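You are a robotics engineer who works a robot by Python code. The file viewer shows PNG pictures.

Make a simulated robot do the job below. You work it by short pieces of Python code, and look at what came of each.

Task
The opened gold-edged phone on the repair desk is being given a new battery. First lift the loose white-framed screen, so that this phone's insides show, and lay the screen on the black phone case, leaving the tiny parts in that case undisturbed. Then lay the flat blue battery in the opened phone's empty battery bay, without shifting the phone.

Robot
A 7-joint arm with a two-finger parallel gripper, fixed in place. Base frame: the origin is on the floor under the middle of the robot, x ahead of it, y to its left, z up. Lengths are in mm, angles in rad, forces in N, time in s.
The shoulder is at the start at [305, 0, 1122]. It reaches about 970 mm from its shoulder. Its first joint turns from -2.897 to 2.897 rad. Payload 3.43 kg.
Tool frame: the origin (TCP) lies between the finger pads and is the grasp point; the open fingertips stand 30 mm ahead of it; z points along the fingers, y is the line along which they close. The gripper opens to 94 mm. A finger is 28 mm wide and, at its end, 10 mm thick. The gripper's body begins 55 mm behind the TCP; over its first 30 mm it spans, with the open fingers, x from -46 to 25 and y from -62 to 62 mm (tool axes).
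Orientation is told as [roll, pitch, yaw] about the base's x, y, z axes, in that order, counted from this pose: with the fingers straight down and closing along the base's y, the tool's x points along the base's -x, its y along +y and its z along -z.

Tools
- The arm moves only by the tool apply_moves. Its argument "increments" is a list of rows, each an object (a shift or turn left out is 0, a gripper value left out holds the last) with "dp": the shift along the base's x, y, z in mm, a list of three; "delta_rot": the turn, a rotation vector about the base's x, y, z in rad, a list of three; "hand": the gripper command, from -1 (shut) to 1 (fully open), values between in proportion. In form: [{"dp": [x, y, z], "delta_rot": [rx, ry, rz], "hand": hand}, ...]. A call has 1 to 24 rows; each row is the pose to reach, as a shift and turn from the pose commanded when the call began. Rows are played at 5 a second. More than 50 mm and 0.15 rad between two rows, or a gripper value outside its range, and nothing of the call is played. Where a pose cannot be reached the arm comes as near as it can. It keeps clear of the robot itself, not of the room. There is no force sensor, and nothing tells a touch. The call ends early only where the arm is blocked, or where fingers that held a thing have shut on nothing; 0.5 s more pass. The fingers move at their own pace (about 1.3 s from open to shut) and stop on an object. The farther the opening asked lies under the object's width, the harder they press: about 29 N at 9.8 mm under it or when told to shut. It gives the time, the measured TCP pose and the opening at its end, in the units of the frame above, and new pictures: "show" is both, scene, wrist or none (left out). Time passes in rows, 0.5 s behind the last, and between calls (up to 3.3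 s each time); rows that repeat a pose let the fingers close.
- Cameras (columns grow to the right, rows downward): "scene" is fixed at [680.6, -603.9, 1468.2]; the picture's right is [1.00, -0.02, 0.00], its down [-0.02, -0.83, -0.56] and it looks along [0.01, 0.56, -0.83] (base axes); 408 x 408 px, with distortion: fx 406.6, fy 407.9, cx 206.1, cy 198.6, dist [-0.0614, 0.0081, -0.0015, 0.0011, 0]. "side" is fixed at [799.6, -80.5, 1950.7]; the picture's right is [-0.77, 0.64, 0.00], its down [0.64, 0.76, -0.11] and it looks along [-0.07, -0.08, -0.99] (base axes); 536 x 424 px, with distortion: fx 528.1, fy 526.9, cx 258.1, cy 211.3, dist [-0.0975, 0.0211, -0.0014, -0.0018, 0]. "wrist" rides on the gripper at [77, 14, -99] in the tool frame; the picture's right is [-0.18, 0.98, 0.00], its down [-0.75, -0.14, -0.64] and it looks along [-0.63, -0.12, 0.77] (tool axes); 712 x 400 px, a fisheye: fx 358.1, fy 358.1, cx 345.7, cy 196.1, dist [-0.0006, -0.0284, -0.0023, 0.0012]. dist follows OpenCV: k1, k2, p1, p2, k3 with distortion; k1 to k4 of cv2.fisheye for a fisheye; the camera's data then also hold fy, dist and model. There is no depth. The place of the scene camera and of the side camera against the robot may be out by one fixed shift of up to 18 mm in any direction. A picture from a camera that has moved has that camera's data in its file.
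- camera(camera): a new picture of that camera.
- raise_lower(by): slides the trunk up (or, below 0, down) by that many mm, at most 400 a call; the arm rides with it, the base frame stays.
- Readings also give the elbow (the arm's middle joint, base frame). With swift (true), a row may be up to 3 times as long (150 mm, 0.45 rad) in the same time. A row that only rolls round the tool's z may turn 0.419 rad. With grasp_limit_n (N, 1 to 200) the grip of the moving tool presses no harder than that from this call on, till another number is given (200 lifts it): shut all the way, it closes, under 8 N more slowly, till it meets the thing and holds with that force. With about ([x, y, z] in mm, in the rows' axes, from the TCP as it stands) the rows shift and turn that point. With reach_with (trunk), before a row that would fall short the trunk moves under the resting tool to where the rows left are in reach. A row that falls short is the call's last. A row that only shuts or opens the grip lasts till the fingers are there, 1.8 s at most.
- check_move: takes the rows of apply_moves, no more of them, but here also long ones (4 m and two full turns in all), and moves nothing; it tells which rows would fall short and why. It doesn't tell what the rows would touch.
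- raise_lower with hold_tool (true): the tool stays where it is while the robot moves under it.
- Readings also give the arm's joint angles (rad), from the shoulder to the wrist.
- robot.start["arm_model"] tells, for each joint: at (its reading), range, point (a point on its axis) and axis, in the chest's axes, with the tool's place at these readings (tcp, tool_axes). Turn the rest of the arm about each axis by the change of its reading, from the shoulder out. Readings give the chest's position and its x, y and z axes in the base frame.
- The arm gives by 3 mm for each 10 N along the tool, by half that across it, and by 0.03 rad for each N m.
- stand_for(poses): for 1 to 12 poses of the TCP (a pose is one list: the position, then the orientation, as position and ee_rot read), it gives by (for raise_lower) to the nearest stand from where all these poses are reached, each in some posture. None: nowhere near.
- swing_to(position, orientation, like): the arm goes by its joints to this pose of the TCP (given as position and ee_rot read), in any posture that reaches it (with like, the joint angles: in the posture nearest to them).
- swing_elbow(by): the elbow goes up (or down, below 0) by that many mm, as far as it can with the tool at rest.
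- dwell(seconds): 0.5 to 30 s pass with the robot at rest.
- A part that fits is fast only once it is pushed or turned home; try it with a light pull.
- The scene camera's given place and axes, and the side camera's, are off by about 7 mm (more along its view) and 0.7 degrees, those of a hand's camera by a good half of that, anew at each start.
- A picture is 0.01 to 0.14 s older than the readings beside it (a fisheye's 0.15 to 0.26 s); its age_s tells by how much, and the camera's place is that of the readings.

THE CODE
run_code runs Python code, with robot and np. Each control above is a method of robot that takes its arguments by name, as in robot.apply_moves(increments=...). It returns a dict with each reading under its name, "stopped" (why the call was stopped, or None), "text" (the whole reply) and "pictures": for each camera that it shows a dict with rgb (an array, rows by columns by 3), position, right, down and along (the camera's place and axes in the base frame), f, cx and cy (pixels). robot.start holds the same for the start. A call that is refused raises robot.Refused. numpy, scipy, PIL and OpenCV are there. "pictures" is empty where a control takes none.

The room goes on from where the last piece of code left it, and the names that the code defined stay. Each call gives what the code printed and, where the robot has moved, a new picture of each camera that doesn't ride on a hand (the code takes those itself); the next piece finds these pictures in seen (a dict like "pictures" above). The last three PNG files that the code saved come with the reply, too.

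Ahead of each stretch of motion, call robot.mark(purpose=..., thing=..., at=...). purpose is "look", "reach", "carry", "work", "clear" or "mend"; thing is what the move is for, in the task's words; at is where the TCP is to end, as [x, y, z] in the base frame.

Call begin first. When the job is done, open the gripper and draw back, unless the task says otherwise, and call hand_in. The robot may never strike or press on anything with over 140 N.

Request:
begin()

```text
The code runs in /workdir/runs/start0.
clock: 0.0
position: [650.4, -248.6, 1015.1]
ee_rot: [0.002, 0.001, 0.001]
gripper_width: 94.0
joint angles: [-0.367, 1.688, 1.372, 2.147, 1.367, 1.672, 1.34]
elbow: [691.4, 106.5, 1176.7]
trunk travel left (down, up): [-237.0, 253.0]
chest position: [307.6, -3.1, 1123.7]
chest axes: [[1.0, -0.0002, -0.0034], [0.0002, 1.0, 0.0024], [0.0034, -0.0024, 1.0]]
at 0 s; pictures: scene, side
```

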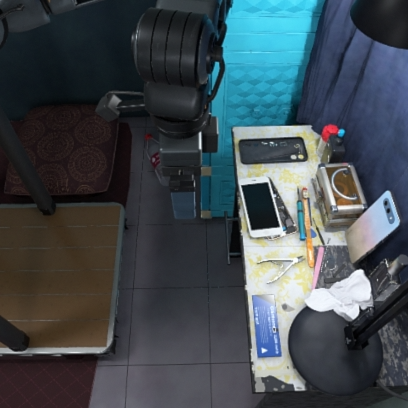

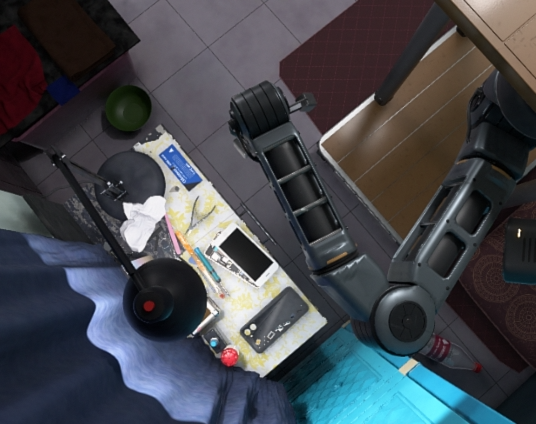

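```python
import cv2, numpy as np
from PIL import Image
print(robot.start.keys())
print(robot.start['text'])
print(robot.start['arm_model'])
P={}
for c in ['scene','side','wrist']:
    r=robot.camera(camera=c)
    p=r['pictures'][c]; P[c]=p
    print(c,{k:v for k,v in p.items() if k!='rgb'})
def crop(p,box,s,name):
    im=Image.fromarray(p['rgb']).crop(box)
    im=im.resize((im.width*s,im.height*s),Image.BICUBIC); im.save(name)
crop(P['scene'],(220,110,408,400),4,'a.png')
crop(P['side'],(130,120,340,390),4,'b.png')
crop(P['wrist'],(0,0,712,400),2,'c.png')
```

```text
dict_keys(['stopped', 'text', 'clock', 'position', 'ee_rot', 'gripper_width', 'joint angles', 'elbow', 'trunk travel left (down, up)', 'chest position', 'chest axes', 'pictures', 'arm_model'])
clock: 0.0
position: [650.4, -248.6, 1015.1]
ee_rot: [0.002, 0.001, 0.001]
gripper_width: 94.0
joint angles: [-0.367, 1.688, 1.372, 2.147, 1.367, 1.672, 1.34]
elbow: [691.4, 106.5, 1176.7]
trunk travel left (down, up): [-237.0, 253.0]
chest position: [307.6, -3.1, 1123.7]
chest axes: [[1.0, -0.0002, -0.0034], [0.0002, 1.0, 0.0024], [0.0034, -0.0024, 1.0]]
{'at': [-0.36617, 1.68791, 1.37218, 2.14606, 1.36624, 1.67115, 1.33971], 'range': [[-2.86234, 2.86234], [-1.46608, 2.16421], [-2.56563, 2.56563], [0.03491, 2.56563], [-2.86234, 2.86234], [-2.00713, 2.00713], [-3.00197, 3.00197]], 'point': [[-4.1, 2.9, 98.4], [-3.8, 2.7, -1.6], [108.2, 45.7, 12.8], [382.4, 110.0, 54.2], [393.7, -8.6, 74.0], [338.2, -243.8, 98.9], [338.6, -244.1, 28.9]], 'axis': [[0.0034, -0.0024, -1.0], [0.358, -0.9337, 0.0034], [0.9269, 0.3558, 0.1191], [0.1809, -0.1456, -0.9727], [-0.2284, -0.9682, 0.1024], [0.9734, -0.2289, 0.0065], [0.0058, -0.0037, -1.0]], 'slides': [False, False, False, False, False, False, False], 'tcp': [339.4, -244.6, -106.1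], 'tool_axes': [[-1.0, 0.0, -0.0058], [0.0, 1.0, -0.0037], [0.0058, -0.0037, -1.0]]}
scene {'position': array([ 680.6, -603.9, 1468.2]), 'right': array([ 0.9998, -0.021 ,  0.    ]), 'down': array([-0.0174, -0.8274, -0.5614]), 'along': array([ 0.0118,  0.5613, -0.8276]), 'f': 406.6, 'cx': 206.1, 'cy': 198.6, 'fy': 407.9, 'dist': array([-0.0614,  0.0081, -0.0015,  0.0011,  0.    ]), 'model': 'radial', 'age_s': 0.089}
side {'position': array([ 799.6,  -80.5, 1950.7]), 'right': array([-0.7663,  0.6425,  0.    ]), 'down': array([ 0.6387,  0.7619, -0.1073]), 'along': array([-0.0689, -0.0822, -0.9942]), 'f': 528.1, 'cx': 258.1, 'cy': 211.3, 'fy': 526.9, 'dist': array([-0.0975,  0.0211, -0.0014, -0.0018,  0.    ]), 'model': 'radial', 'age_s': 0.106}
wrist {'position': array([ 572.3, -235. , 1113.5]), 'right': array([0.1842, 0.9829, 0.0012]), 'down': array([ 0.754 , -0.1422,  0.6413]), 'along': array([ 0.6305, -0.1172, -0.7673]), 'f': 358.1, 'cx': 345.7, 'cy': 196.1, 'fy': 358.1, 'dist': array([-0.0006, -0.0284, -0.0023,  0.0012]), 'model': 'fisheye', 'age_s': 0.242}
at 0 s; pictures: a.png, b.png, c.png
```

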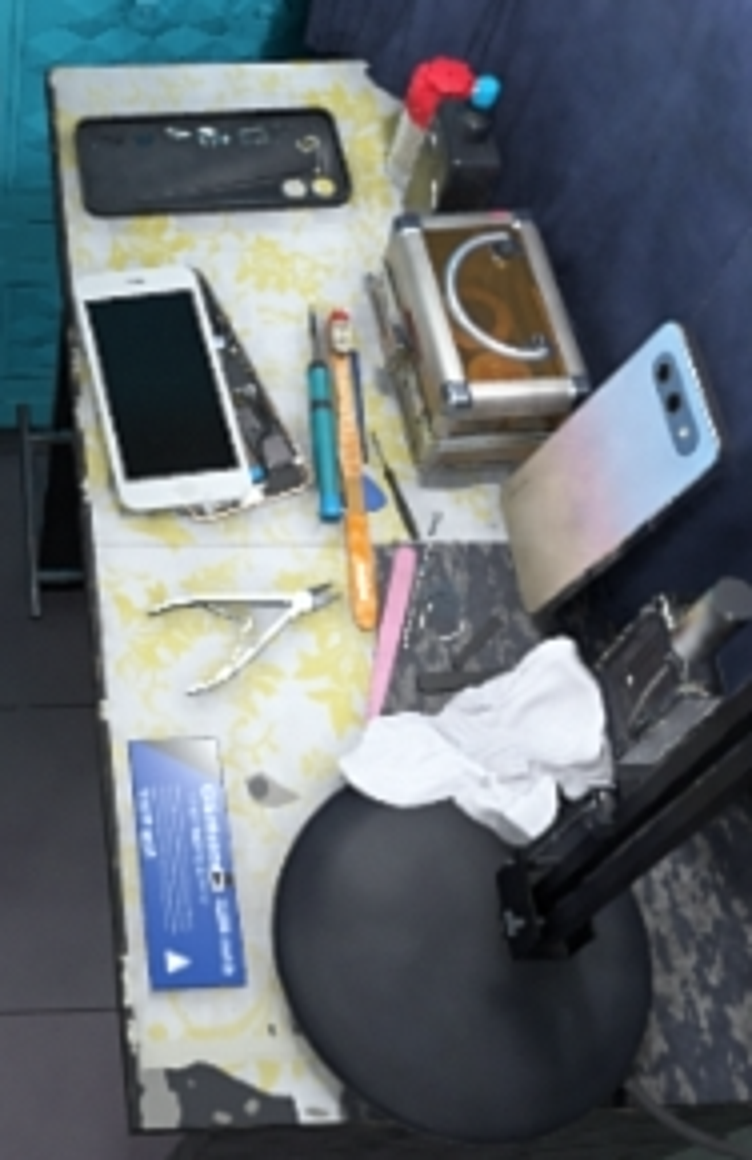

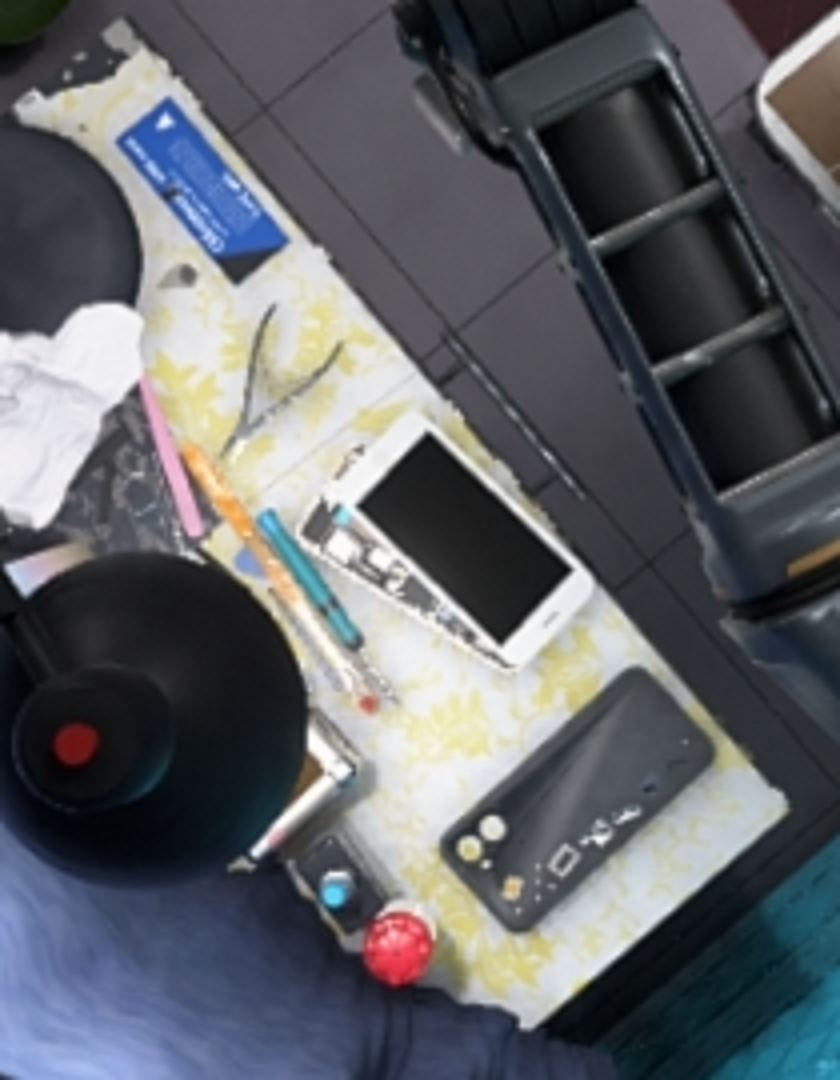

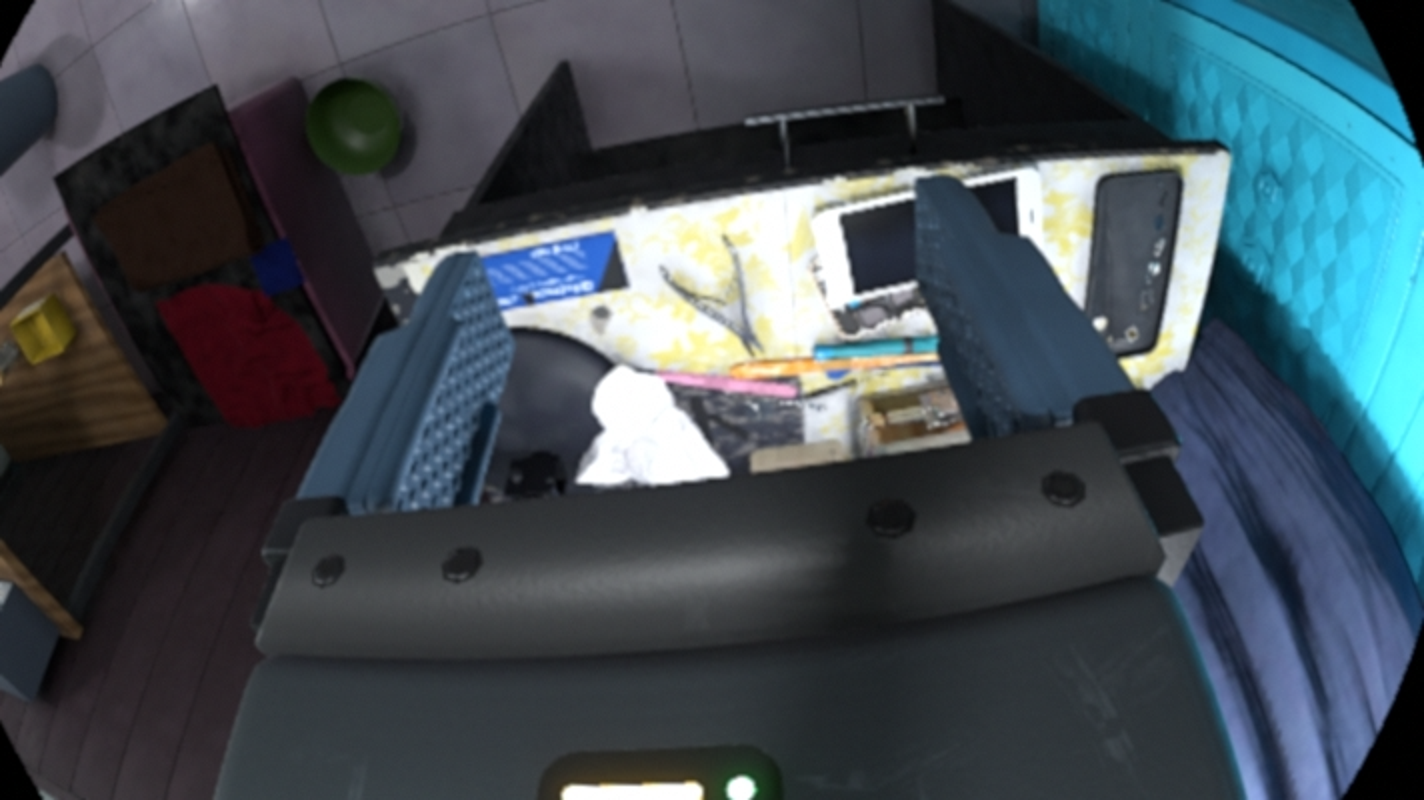

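```python
def Kof(p): return np.array([[p['f'],0,p['cx']],[0,p.get('fy',p['f']),p['cy']],[0,0,1.]])
def Rof(p): return np.array([p['right'],p['down'],p['along']])
def ray(p,uv):
    uv=np.array(uv,float).reshape(-1,1,2)
    if p['model']=='fisheye': n=cv2.fisheye.undistortPoints(uv,Kof(p),np.array(p['dist'],float))
    else: n=cv2.undistortPoints(uv,Kof(p),np.array(p['dist'],float))
    n=n.reshape(-1,2); d=np.c_[n,np.ones(len(n))]@Rof(p)
    return d/np.linalg.norm(d,axis=1,keepdims=True)
def proj(p,X):
    X=np.array(X,float).reshape(-1,3); c=(X-p['position'])@Rof(p).T
    if p['model']=='fisheye':
        r=np.hypot(c[:,0],c[:,1]); th=np.arctan2(r,c[:,2]); k=p['dist']
        td=th*(1+k[0]*th**2+k[1]*th**4+k[2]*th**6+k[3]*th**8)
        return np.c_[p['cx']+p['f']*td*c[:,0]/np.maximum(r,1e-9),p['cy']+p['fy']*td*c[:,1]/np.maximum(r,1e-9)]
    return cv2.projectPoints(c,np.zeros(3),np.zeros(3),Kof(p),np.array(p['dist'],float))[0].reshape(-1,2)
def onz(p,uv,z):
    d=ray(p,uv); t=(z-p['position'][2])/d[:,2]; return p['position']+d*t[:,None]
def tri(obs):
    A=np.zeros((3,3));b=np.zeros(3);L=[]
    for p,uv in obs:
        d=ray(p,uv)[0];M=np.eye(3)-np.outer(d,d);A+=M;b+=M@p['position'];L.append((M,p['position']))
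    X=np.linalg.solve(A,b); return X,[round(float(np.linalg.norm(M@(X-o))),1) for M,o in L]
from PIL import ImageDraw
def zoom(p,box,s,name,step=10,pts=None,gamma=1):
    a=p['rgb']
    if gamma!=1: a=(255*(a/255.)**gamma).astype(np.uint8)
    im=Image.fromarray(a).crop(box)
    im=im.resize((im.width*s,im.height*s),Image.BICUBIC)
    d=ImageDraw.Draw(im)
    for u in range((box[0]//step+1)*step,box[2],step):
        x=(u-box[0]+.5)*s; d.line([x,0,x,8],fill='red'); d.text((x+2,8),str(u),fill='red')
    for v in range((box[1]//step+1)*step,box[3],step):
        y=(v-box[1]+.5)*s; d.line([0,y,8,y],fill='red'); d.text((10,y-5),str(v),fill='red')
    if pts is not None:
        for u,v in pts:
            x=(u-box[0]+.5)*s;y=(v-box[1]+.5)*s; d.ellipse([x-2,y-2,x+2,y+2],fill='magenta')
    im.save(name)
np.set_printoptions(precision=1,suppress=True)
zoom(P['scene'],(230,130,320,250),10,'a.png')
zoom(P['side'],(200,215,320,360),8,'b.png')
zoom(P['wrist'],(390,60,630,200),6,'c.png')
```

```text
at 0 s; pictures: a.png, b.png, c.png
```

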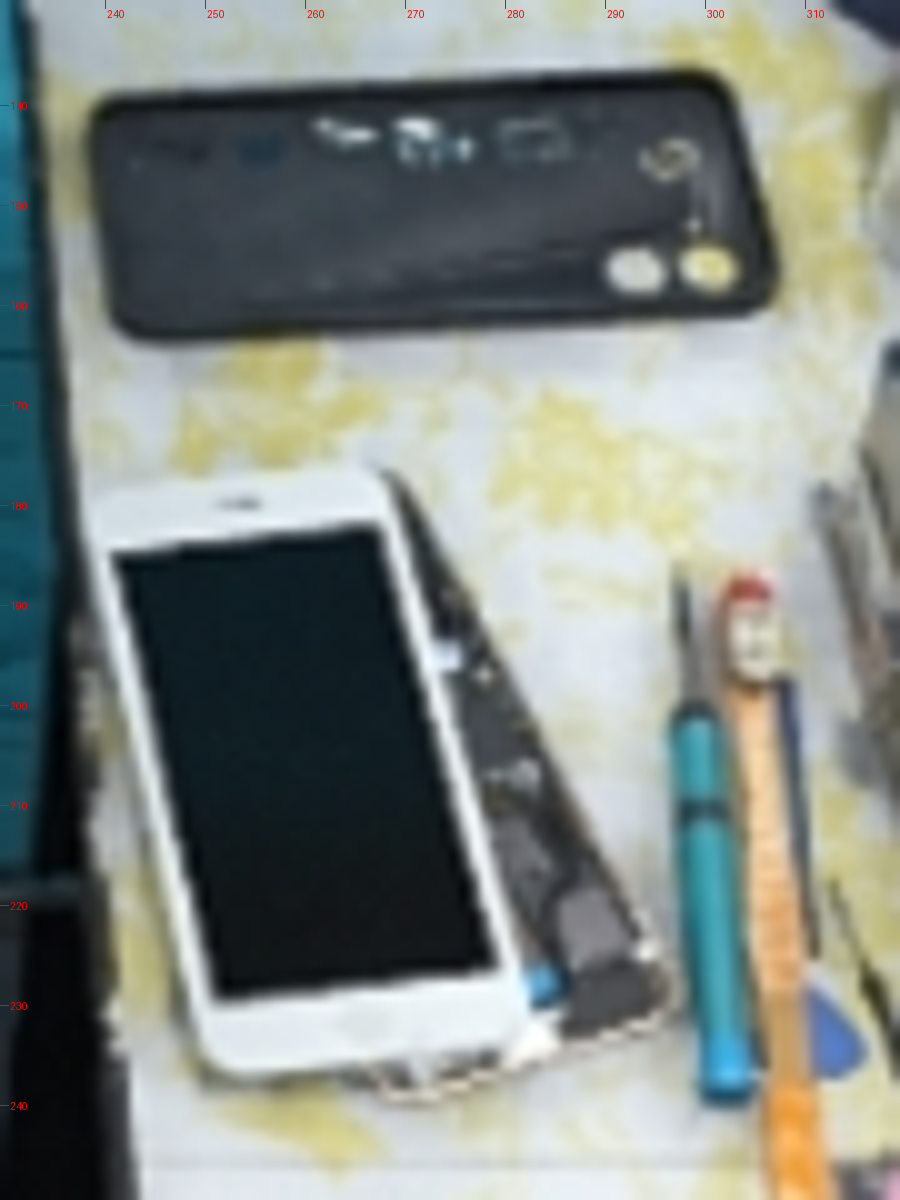

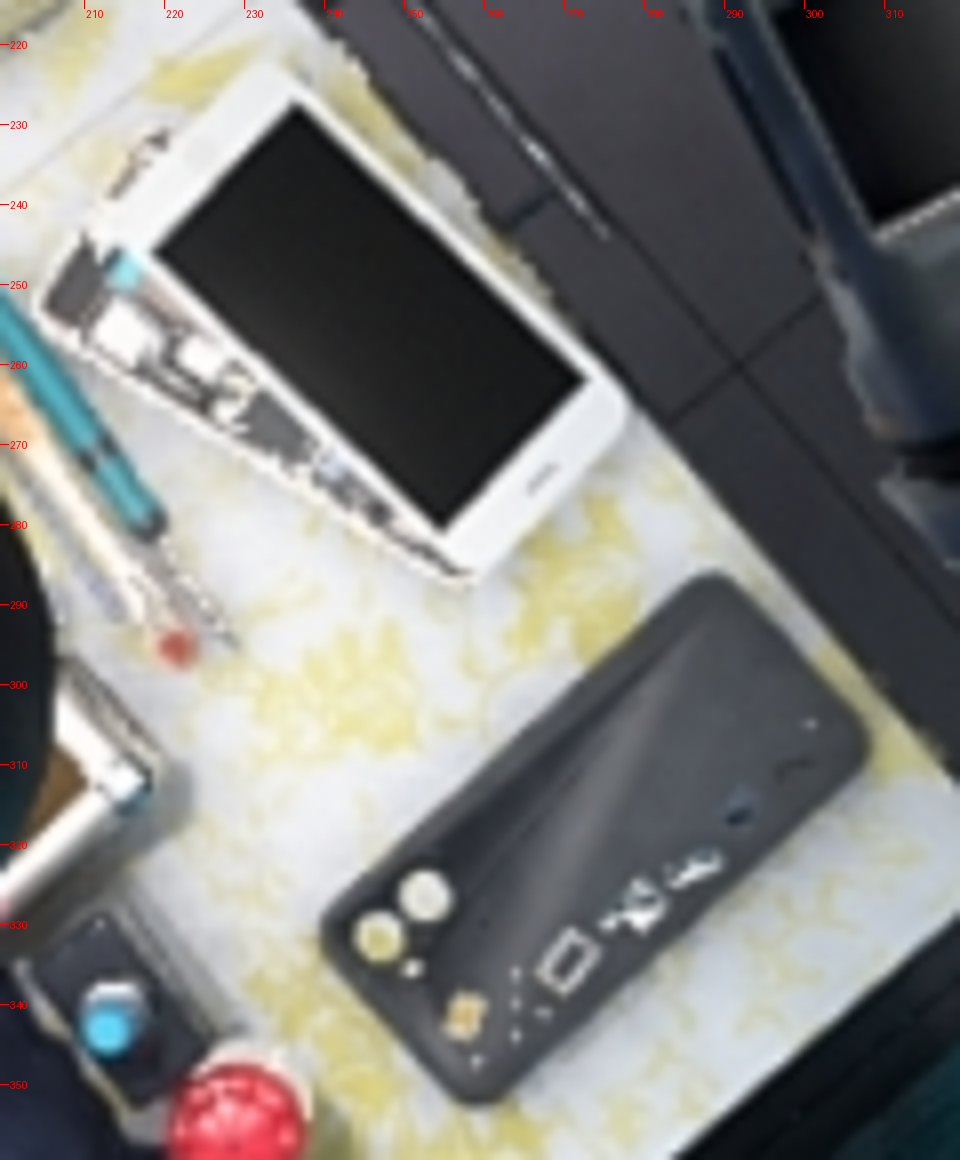

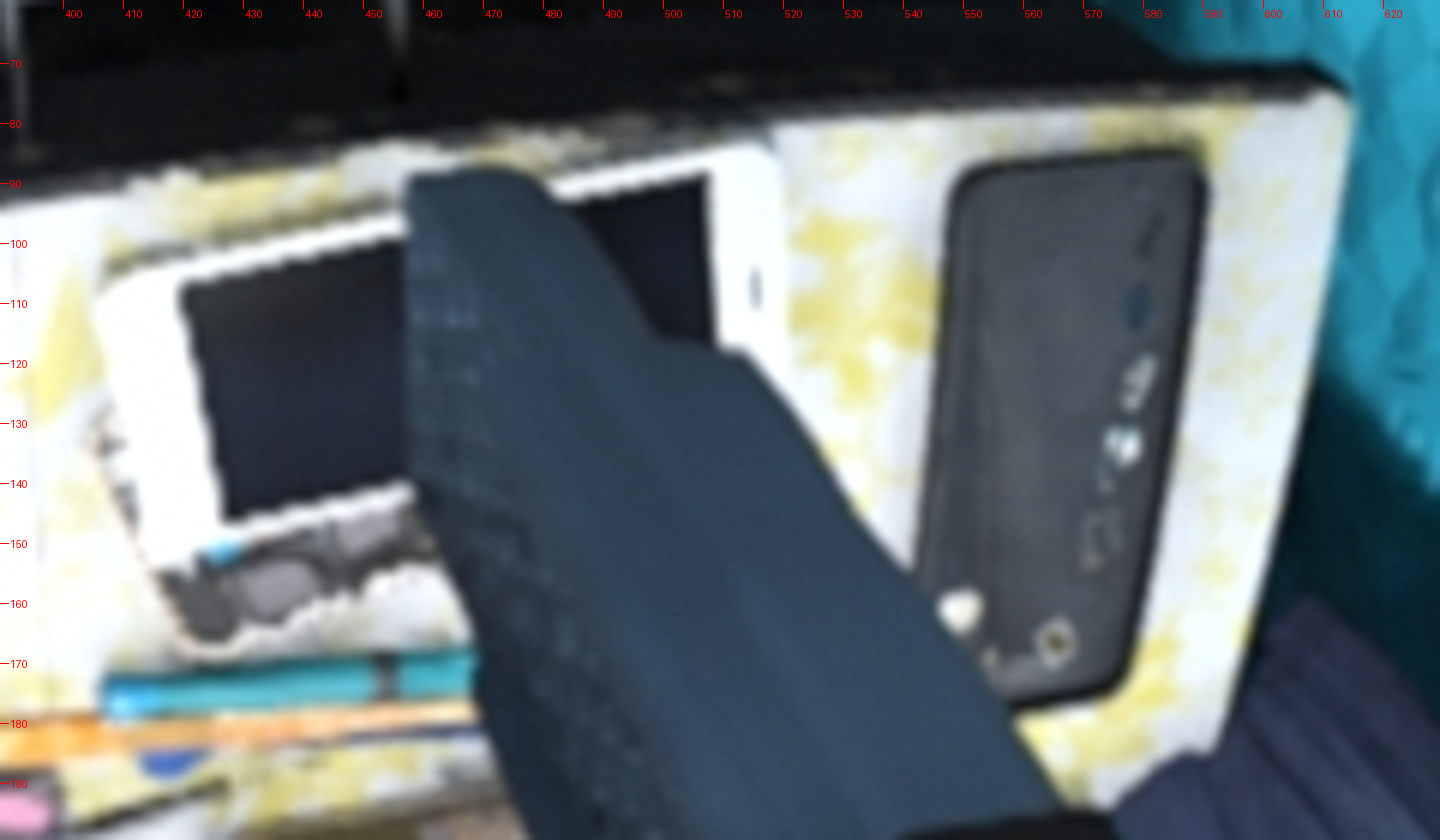

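```python
zoom(P['scene'],(235,245,325,400),8,'a.png')
zoom(P['side'],(130,115,230,245),8,'b.png')
zoom(P['wrist'],(180,90,420,220),6,'c.png')
def px(box,s,x,y): return (box[0]+x/s-.5,box[1]+y/s-.5)
S=lambda x,y:px((230,130),10,x,y); D=lambda x,y:px((200,215),8,x,y); W=lambda x,y:px((390,60),6,x,y)
F={'s_farL':(S(107,553),D(589,380),W(709,171)),
's_farR':(S(379,523),D(443,534),None),
's_nearL':(S(215,1003),D(297,100),W(178,287)),
's_nearR':(S(503,969),D(152,253),W(224,524)),
'hole1':(S(636,270),D(425,895),W(960,610)),
'hole2':(S(709,267),D(380,937),None),
'gold':(S(668,159),D(465,1015),W(1055,642)),
'spk':(S(239,503),D(541,479),W(756,288)),
'blue':(S(540,985),D(125,268),W(222,551)),
'band':(S(702,810),D(97,453),W(385,675)),
}
for k,v in F.items():
    o=[(P[c],u) for c,u in zip(['scene','side','wrist'],v) if u is not None]
    print(k,tri(o),tri(o[:2]), tri([o[0],o[-1]])[0])
```

```text
s_farL (array([764.1, -66.1, 723.8]), [5.5, 2.8, 5.2]) (array([766.2, -69.3, 733.1]), [2.0, 2.0]) [768.8 -55.8 708.5]
s_farR (array([827.2, -62.7, 733.9]), [2.6, 2.6]) (array([827.2, -62.7, 733.9]), [2.6, 2.6]) [827.2 -62.7 733.9]
s_nearL (array([ 777.9, -182.4,  722.7]), [6.6, 3.7, 5.5]) (array([ 779.7, -185.6,  734.6]), [3.0, 3.0]) [ 782.4 -176.5  710.5]
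s_nearR (array([ 839.3, -175.4,  720.3]), [7.7, 3.8, 5.9]) (array([ 840.2, -178.6,  734.4]), [3.3, 3.3]) [ 845.3 -169.3  708.3]
hole1 (array([896.4,  18.5, 716.1]), [7.4, 3.8, 6.5]) (array([897. ,  13. , 729.8]), [2.4, 2.4]) [907.2  34.8 696.7]
hole2 (array([914.6,  13.9, 729.5]), [2.5, 2.5]) (array([914.6,  13.9, 729.5]), [2.5, 2.5]) [914.6  13.9 729.5]
gold (array([909.5,  51.4, 717.7]), [7.1, 3.1, 5.9]) (array([909.7,  46.4, 731. ]), [2.1, 2.1]) [919.2  66.5 701. ]
spk (array([794. , -53. , 723.3]), [6.8, 3.1, 5.7]) (array([795.8, -56.7, 734.3]), [2.9, 2.9]) [800.8 -40.7 705.5]
blue (array([ 848. , -176.8,  716.9]), [6.9, 4.2, 5.7]) (array([ 848.8, -180.5,  730.5]), [2.9, 2.9]) [ 854.5 -170.2  704.1]
band (array([ 887.2, -139.5,  722.5]), [8.0, 4.7, 7.0]) (array([ 887.5, -143.9,  739.4]), [2.1, 2.1]) [ 894.3 -131.3  709.3]
at 0 s; pictures: a.png, b.png, c.png
```

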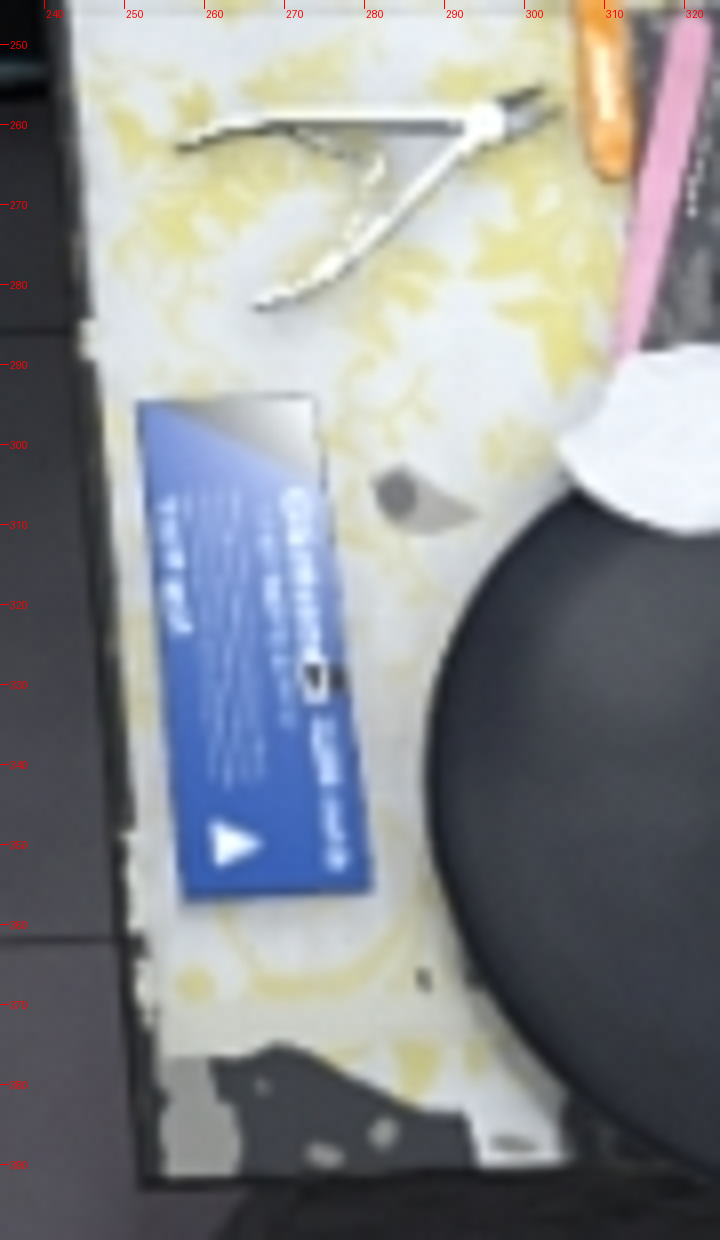

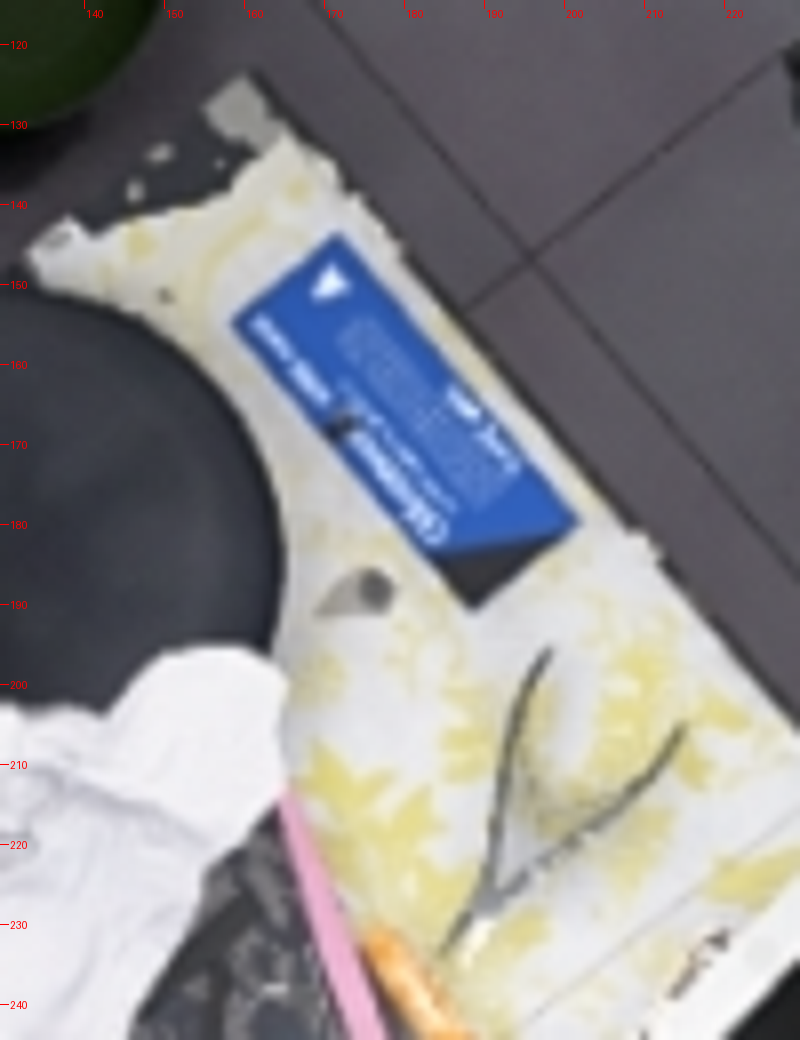

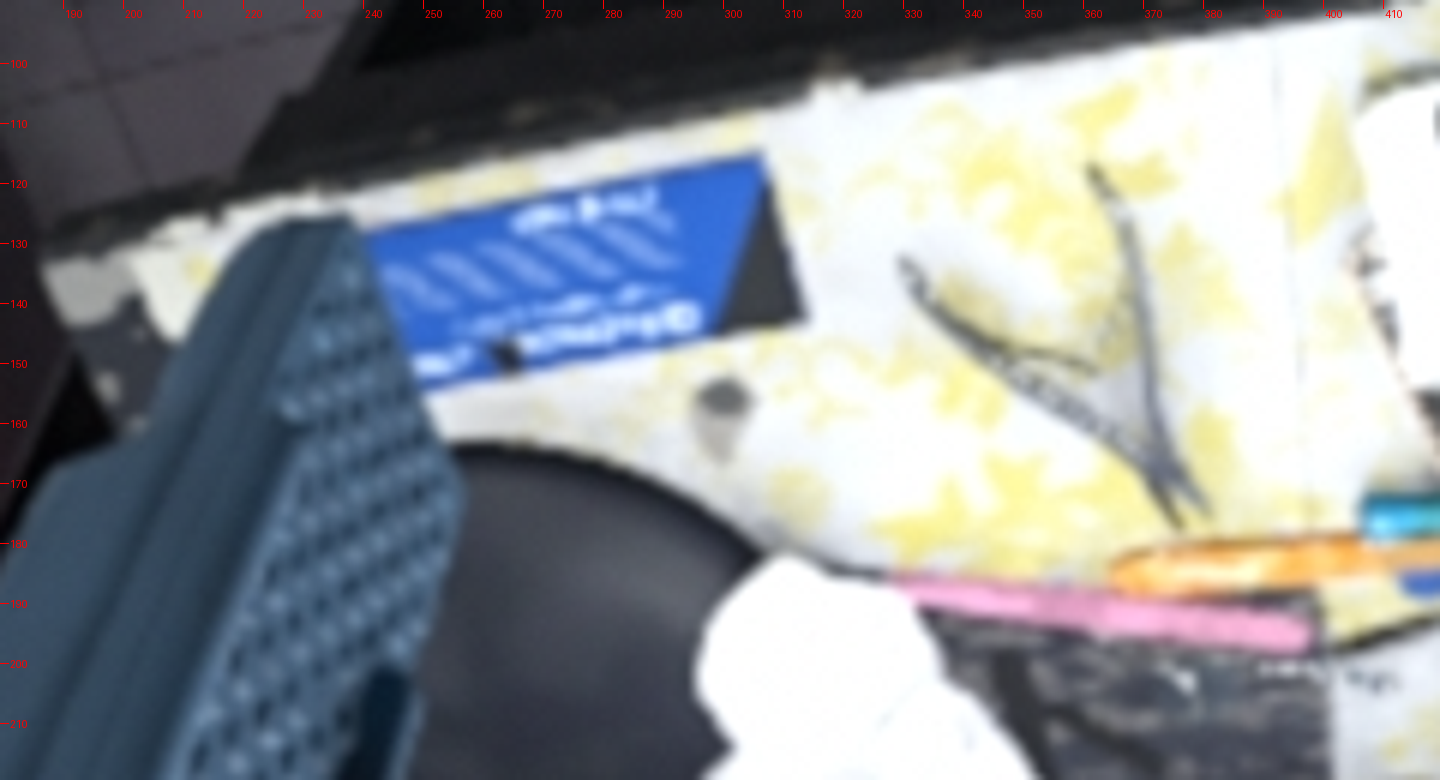

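```python
S2=lambda x,y:px((235,245),8,x,y); D2=lambda x,y:px((130,115),8,x,y); W2=lambda x,y:px((180,90),6,x,y)
F.update({'b_farL':(S2(136,401),D2(582,521),W2(763,151)),
'b_farR':(S2(315,394),D2(473,612),W2(808,320)),
'b_nearL':(S2(181,900),D2(340,230),None),
'b_nearR':(S2(374,892),D2(230,320),None),
'spot':(S2(396,495),D2(374,587),W2(725,397)),
'pl1':(S2(177,150),D2(686,724),W2(1091,163)),
'pl2':(S2(253,307),D2(551,649),W2(901,256)),
'bconn':(S2(325,680),D2(343,427),W2(507,355)),
})
for k,v in F.items():
    o=[(P[c],u) for c,u in zip(['scene','side','wrist'],v) if u is not None]
    print(k,tri(o),tri(o[:2]))
zoom(P['scene'],(204,0,408,408),3,'a.png',step=20,gamma=.6)
zoom(P['side'],(0,60,400,424),3,'b.png',step=20,gamma=.6)
for z in (1000,1050,1100,1150,1200):
    print(z,onz(P['side'],[(164,298),(206,298),(196,271),(164,257),(149,306)],z), onz(P['scene'],[(351,12),(375,38),(400,47)],z))
```

```text
s_farL (array([764.1, -66.1, 723.8]), [5.5, 2.8, 5.2]) (array([766.2, -69.3, 733.1]), [2.0, 2.0])
s_farR (array([827.2, -62.7, 733.9]), [2.6, 2.6]) (array([827.2, -62.7, 733.9]), [2.6, 2.6])
s_nearL (array([ 777.9, -182.4,  722.7]), [6.6, 3.7, 5.5]) (array([ 779.7, -185.6,  734.6]), [3.0, 3.0])
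s_nearR (array([ 839.3, -175.4,  720.3]), [7.7, 3.8, 5.9]) (array([ 840.2, -178.6,  734.4]), [3.3, 3.3])
hole1 (array([896.4,  18.5, 716.1]), [7.4, 3.8, 6.5]) (array([897. ,  13. , 729.8]), [2.4, 2.4])
hole2 (array([914.6,  13.9, 729.5]), [2.5, 2.5]) (array([914.6,  13.9, 729.5]), [2.5, 2.5])
gold (array([909.5,  51.4, 717.7]), [7.1, 3.1, 5.9]) (array([909.7,  46.4, 731. ]), [2.1, 2.1])
spk (array([794. , -53. , 723.3]), [6.8, 3.1, 5.7]) (array([795.8, -56.7, 734.3]), [2.9, 2.9])
blue (array([ 848. , -176.8,  716.9]), [6.9, 4.2, 5.7]) (array([ 848.8, -180.5,  730.5]), [2.9, 2.9])
band (array([ 887.2, -139.5,  722.5]), [8.0, 4.7, 7.0]) (array([ 887.5, -143.9,  739.4]), [2.1, 2.1])
b_farL (array([ 768.2, -321.7,  713.3]), [7.0, 4.5, 5.7]) (array([ 770. , -323.7,  729. ]), [2.9, 2.9])
b_farR (array([ 810.9, -321.6,  713.6]), [7.9, 4.5, 6.0]) (array([ 812. , -323.3,  730.4]), [3.4, 3.4])
b_nearL (array([ 770.1, -438.1,  728.2]), [3.5, 3.5]) (array([ 770.1, -438.1,  728.2]), [3.5, 3.5])
b_nearR (array([ 812.3, -437.7,  729.7]), [3.7, 3.7]) (array([ 812.3, -437.7,  729.7]), [3.7, 3.7])
spot (array([ 828.6, -346.3,  710.5]), [7.5, 5.1, 5.9]) (array([ 829.1, -348. ,  728.7]), [2.9, 2.9])
pl1 (array([ 783.7, -255.2,  713.6]), [7.1, 4.4, 5.6]) (array([ 785.2, -258.1,  727.6]), [3.4, 3.4])
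pl2 (array([ 799.3, -298.3,  712.6]), [7.0, 4.2, 5.7]) (array([ 800.6, -300.3,  728.1]), [2.6, 2.6])
bconn (array([ 805.9, -390.4,  712.9]), [7.7, 4.3, 5.4]) (array([ 806.8, -391. ,  729.8]), [3.6, 3.6])
1000 [[ 963.1 -147.3 1000. ]
 [ 905.2  -99.2 1000. ]
 [ 888.4 -147.9 1000. ]
 [ 916.8 -204.3 1000. ]
 [ 992.9 -153.5 1000. ]] [[ 996.8  172.2 1000. ]
 [1023.2   82.4 1000. ]
 [1064.6   54.1 1000. ]]
1050 [[ 954.5 -143.8 1050. ]
 [ 899.7  -98.2 1050. ]
 [ 883.7 -144.3 1050. ]
 [ 910.6 -197.8 1050. ]
 [ 982.7 -149.6 1050. ]] [[ 963.    89.3 1050. ]
 [ 986.7    9.1 1050. ]
 [1023.6  -16.2 1050. ]]
1100 [[ 945.9 -140.3 1100. ]
 [ 894.1  -97.2 1100. ]
 [ 879.  -140.8 1100. ]
 [ 904.4 -191.3 1100. ]
 [ 972.6 -145.8 1100. ]] [[ 929.2    6.5 1100. ]
 [ 950.1  -64.2 1100. ]
 [ 982.6  -86.4 1100. ]]
1150 [[ 937.3 -136.8 1150. ]
 [ 888.6  -96.3 1150. ]
 [ 874.4 -137.3 1150. ]
 [ 898.3 -184.8 1150. ]
 [ 962.4 -142.  1150. ]] [[ 895.5  -76.4 1150. ]
 [ 913.5 -137.5 1150. ]
 [ 941.6 -156.7 1150. ]]
1200 [[ 928.7 -133.3 1200. ]
 [ 883.   -95.3 1200. ]
 [ 869.7 -133.7 1200. ]
 [ 892.1 -178.3 1200. ]
 [ 952.2 -138.1 1200. ]] [[ 861.7 -159.3 1200. ]
 [ 876.9 -210.8 1200. ]
 [ 900.6 -227.  1200. ]]
at 0 s; pictures: a.png, b.png
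```

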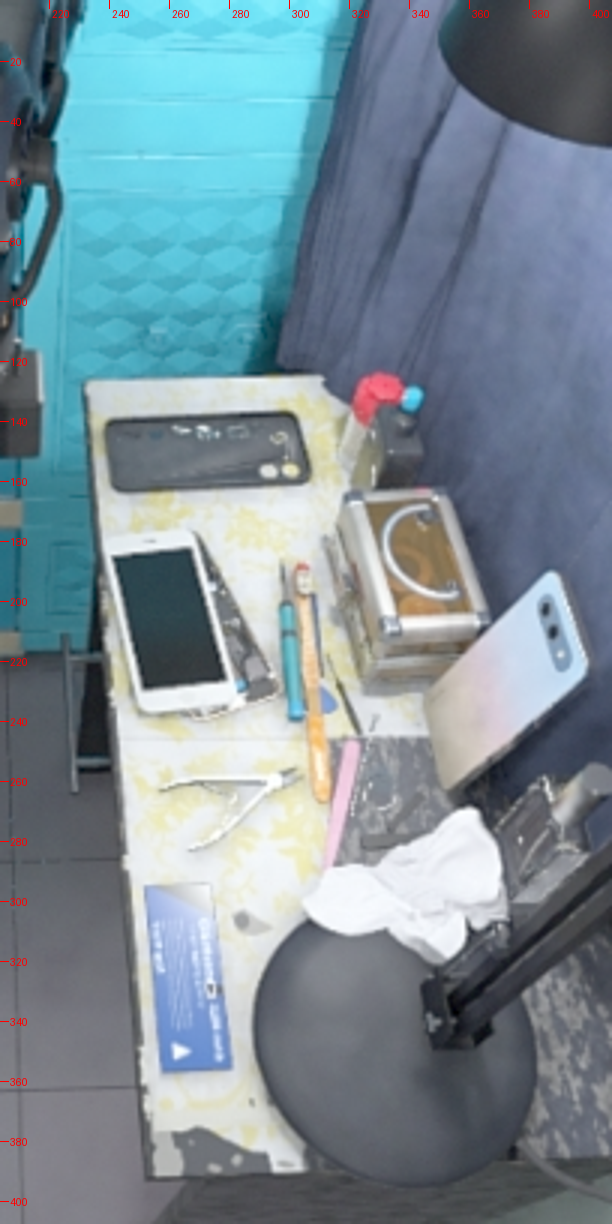

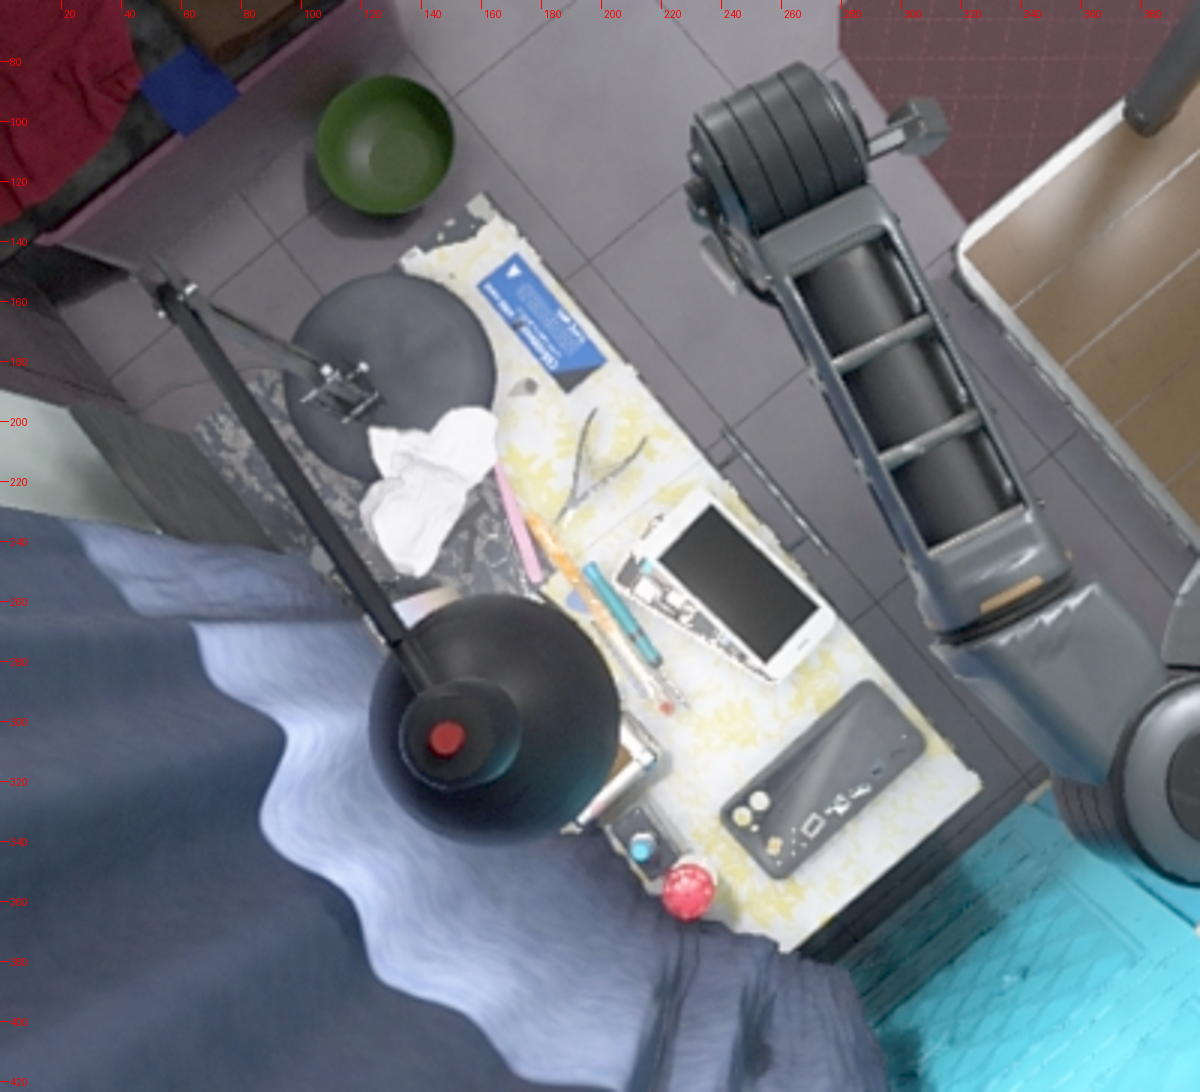

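```python
zoom(P['scene'],(120,0,340,240),4,'a.png',step=20,gamma=.6)
zoom(P['side'],(260,260,536,424),4,'b.png',step=20,gamma=.6)
print(tri([(P['scene'],(206,171)),(P['side'],(408,366))]),tri([(P['scene'],(206,214)),(P['side'],(408,366))]))
print(onz(P['scene'],[(201,217),(235,217)],0),onz(P['side'],[(350,322)],0))
r=robot.check_move(increments=[{'dp':[150,120,-165],'delta_rot':[0,0,1.69]},{'dp':[150,120,-265],'delta_rot':[0,0,1.69]},{'dp':[150,120,-215],'delta_rot':[0,0,1.69]},{'dp':[195,280,-215],'delta_rot':[0,0,0.03]},{'dp':[195,280,-265],'delta_rot':[0,0,0.03]},{'dp':[140,-130,-200],'delta_rot':[0,0,1.57]},{'dp':[140,-130,-275],'delta_rot':[0,0,1.57]}])
print(r['text'])
```

```text
(array([659.9, 520. ,  52. ]), [45.6, 45.6]) (array([ 632.4,  697.8, -556.8]), [80.8, 80.8])
[[678.  298.5   0. ]
 [821.9 295.4   0. ]] [[669.  288.1   0. ]]
would fall short: row 4, 5, 6 (row 4: the arm would meet the robot's body; short by 80.0 mm and 0.803 rad; another posture of the arm reaches the last pose; with reach_with the robot looks for a place from which the rows are in reach)
at 0 s; pictures: scene, side, a.png, b.png
```

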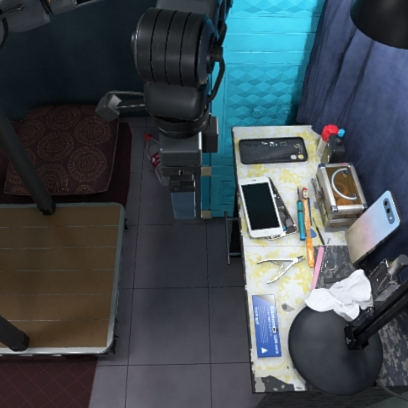

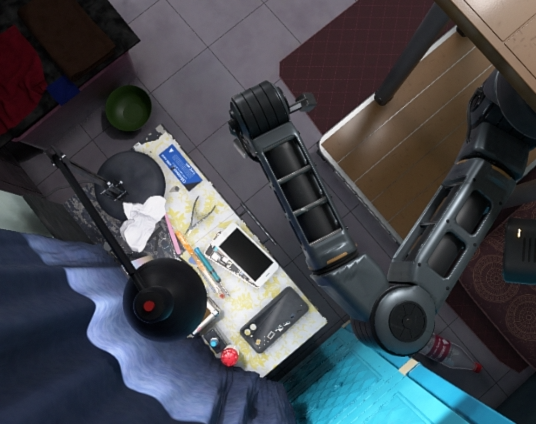

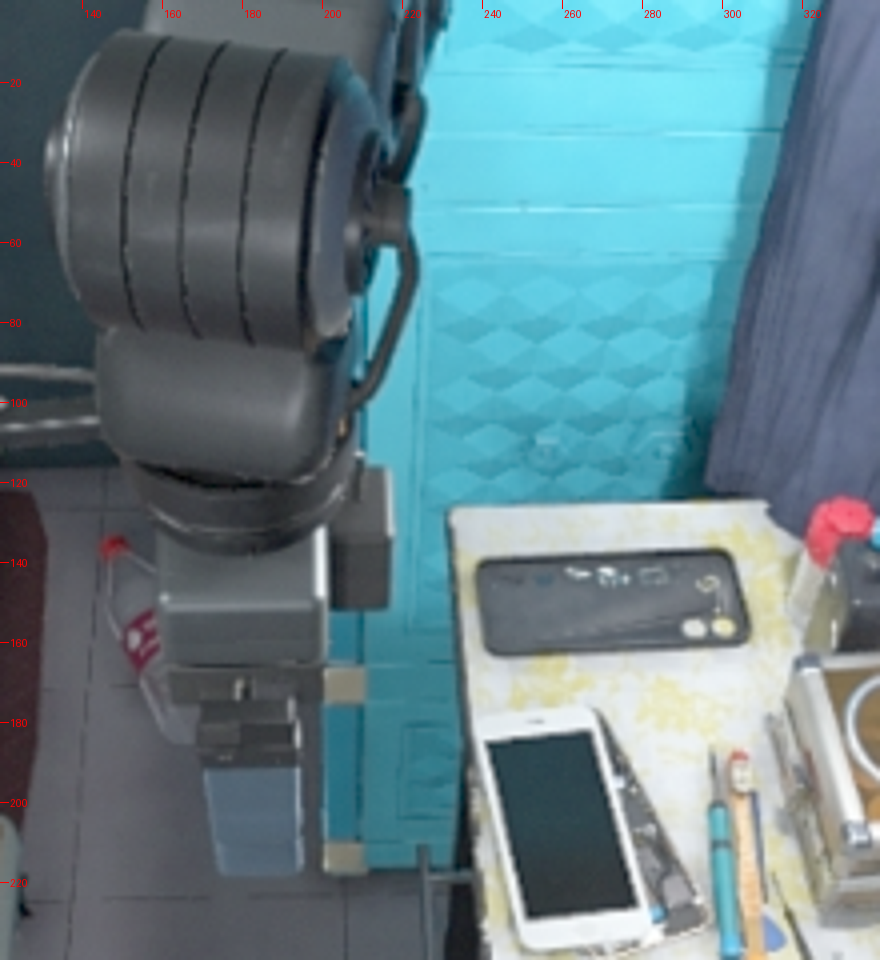

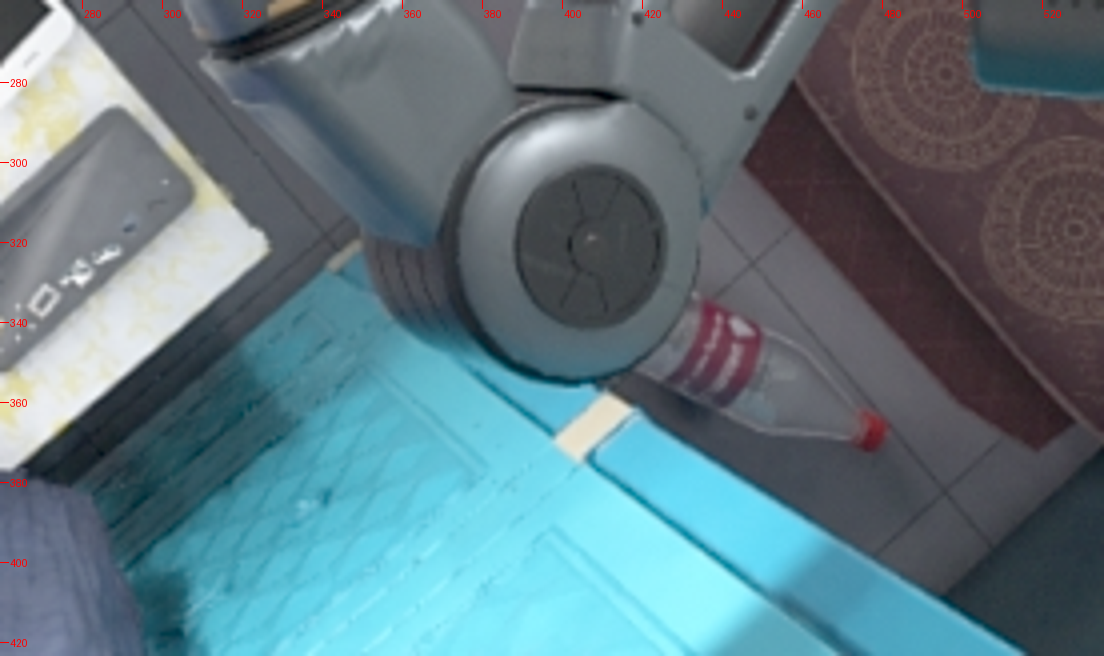

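```python
poses=[[800,-125,750,0,0,1.69],[800,-125,800,0,0,1.69],[845,35,800,0,0,0.03],[845,35,750,0,0,0.03],[790,-380,740,0,0,1.57],[790,-380,820,0,0,1.57]]
print(robot.stand_for(poses=poses)['text'])
p0=np.array(robot.start['position'])
def chk(L):
    r=robot.check_move(increments=[{'dp':list(map(float,np.array(l[:3])-p0)),'delta_rot':[0,0,l[3]]} for l in L]); print(L,'\n  ',r['text']); return r
r=chk([[800,-125,850,1.69],[800,-125,750,1.69]])
print(r.keys())
chk([[800,-125,850,1.69],[800,-125,750,1.69],[800,-125,790,1.69],[845,35,790,1.69]])
chk([[800,-125,850,1.69],[800,-125,750,1.69],[800,-125,790,1.69],[800,-125,790,0]])
chk([[800,-125,850,1.69],[800,-125,750,1.69],[800,-125,790,1.69],[845,35,790,3.1]])
chk([[845,35,790,0]])
chk([[845,35,1015,0]])
chk([[800,-125,850,-1.45],[800,-125,750,-1.45],[800,-125,790,-1.45],[845,35,790,0],[845,35,750,0]])
```

```text
by: -100.0
[[800, -125, 850, 1.69], [800, -125, 750, 1.69]] 
   every row is in reach
dict_keys(['stopped', 'text', 'every row is in reach', 'pictures'])
[[800, -125, 850, 1.69], [800, -125, 750, 1.69], [800, -125, 790, 1.69], [845, 35, 790, 1.69]] 
   would fall short: row 4 (row 4: the arm would meet the robot's body; short by 81.0 mm and 0.0 rad; another posture of the arm reaches the last pose; with reach_with the robot looks for a place from which the rows are in reach)
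[[800, -125, 850, 1.69], [800, -125, 750, 1.69], [800, -125, 790, 1.69], [800, -125, 790, 0]] 
   every row is in reach
[[800, -125, 850, 1.69], [800, -125, 750, 1.69], [800, -125, 790, 1.69], [845, 35, 790, 3.1]] 
   every row is in reach
[[845, 35, 790, 0]] 
   would fall short: row 1 (row 1: the arm would meet the robot's body; short by 157.0 mm and 0.0 rad; another posture of the arm reaches the last pose; with reach_with the robot looks for a place from which the rows are in reach)
[[845, 35, 1015, 0]] 
   would fall short: row 1 (row 1: the arm would meet the robot's body; short by 182.0 mm and 0.0 rad; another posture of the arm reaches the last pose; with reach_with the robot looks for a place from which the rows are in reach)
[[800, -125, 850, -1.45], [800, -125, 750, -1.45], [800, -125, 790, -1.45], [845, 35, 790, 0], [845, 35, 750, 0]] 
   would fall short: row 1, 2, 3, 4, 5 (row 1: joint 7 at its end (1 is at the shoulder); short by 42.0 mm and 0.244 rad; another posture of the arm reaches the last pose; with reach_with the robot looks for a place from which the rows are in reach)
at 0 s; pictures: scene, side
```

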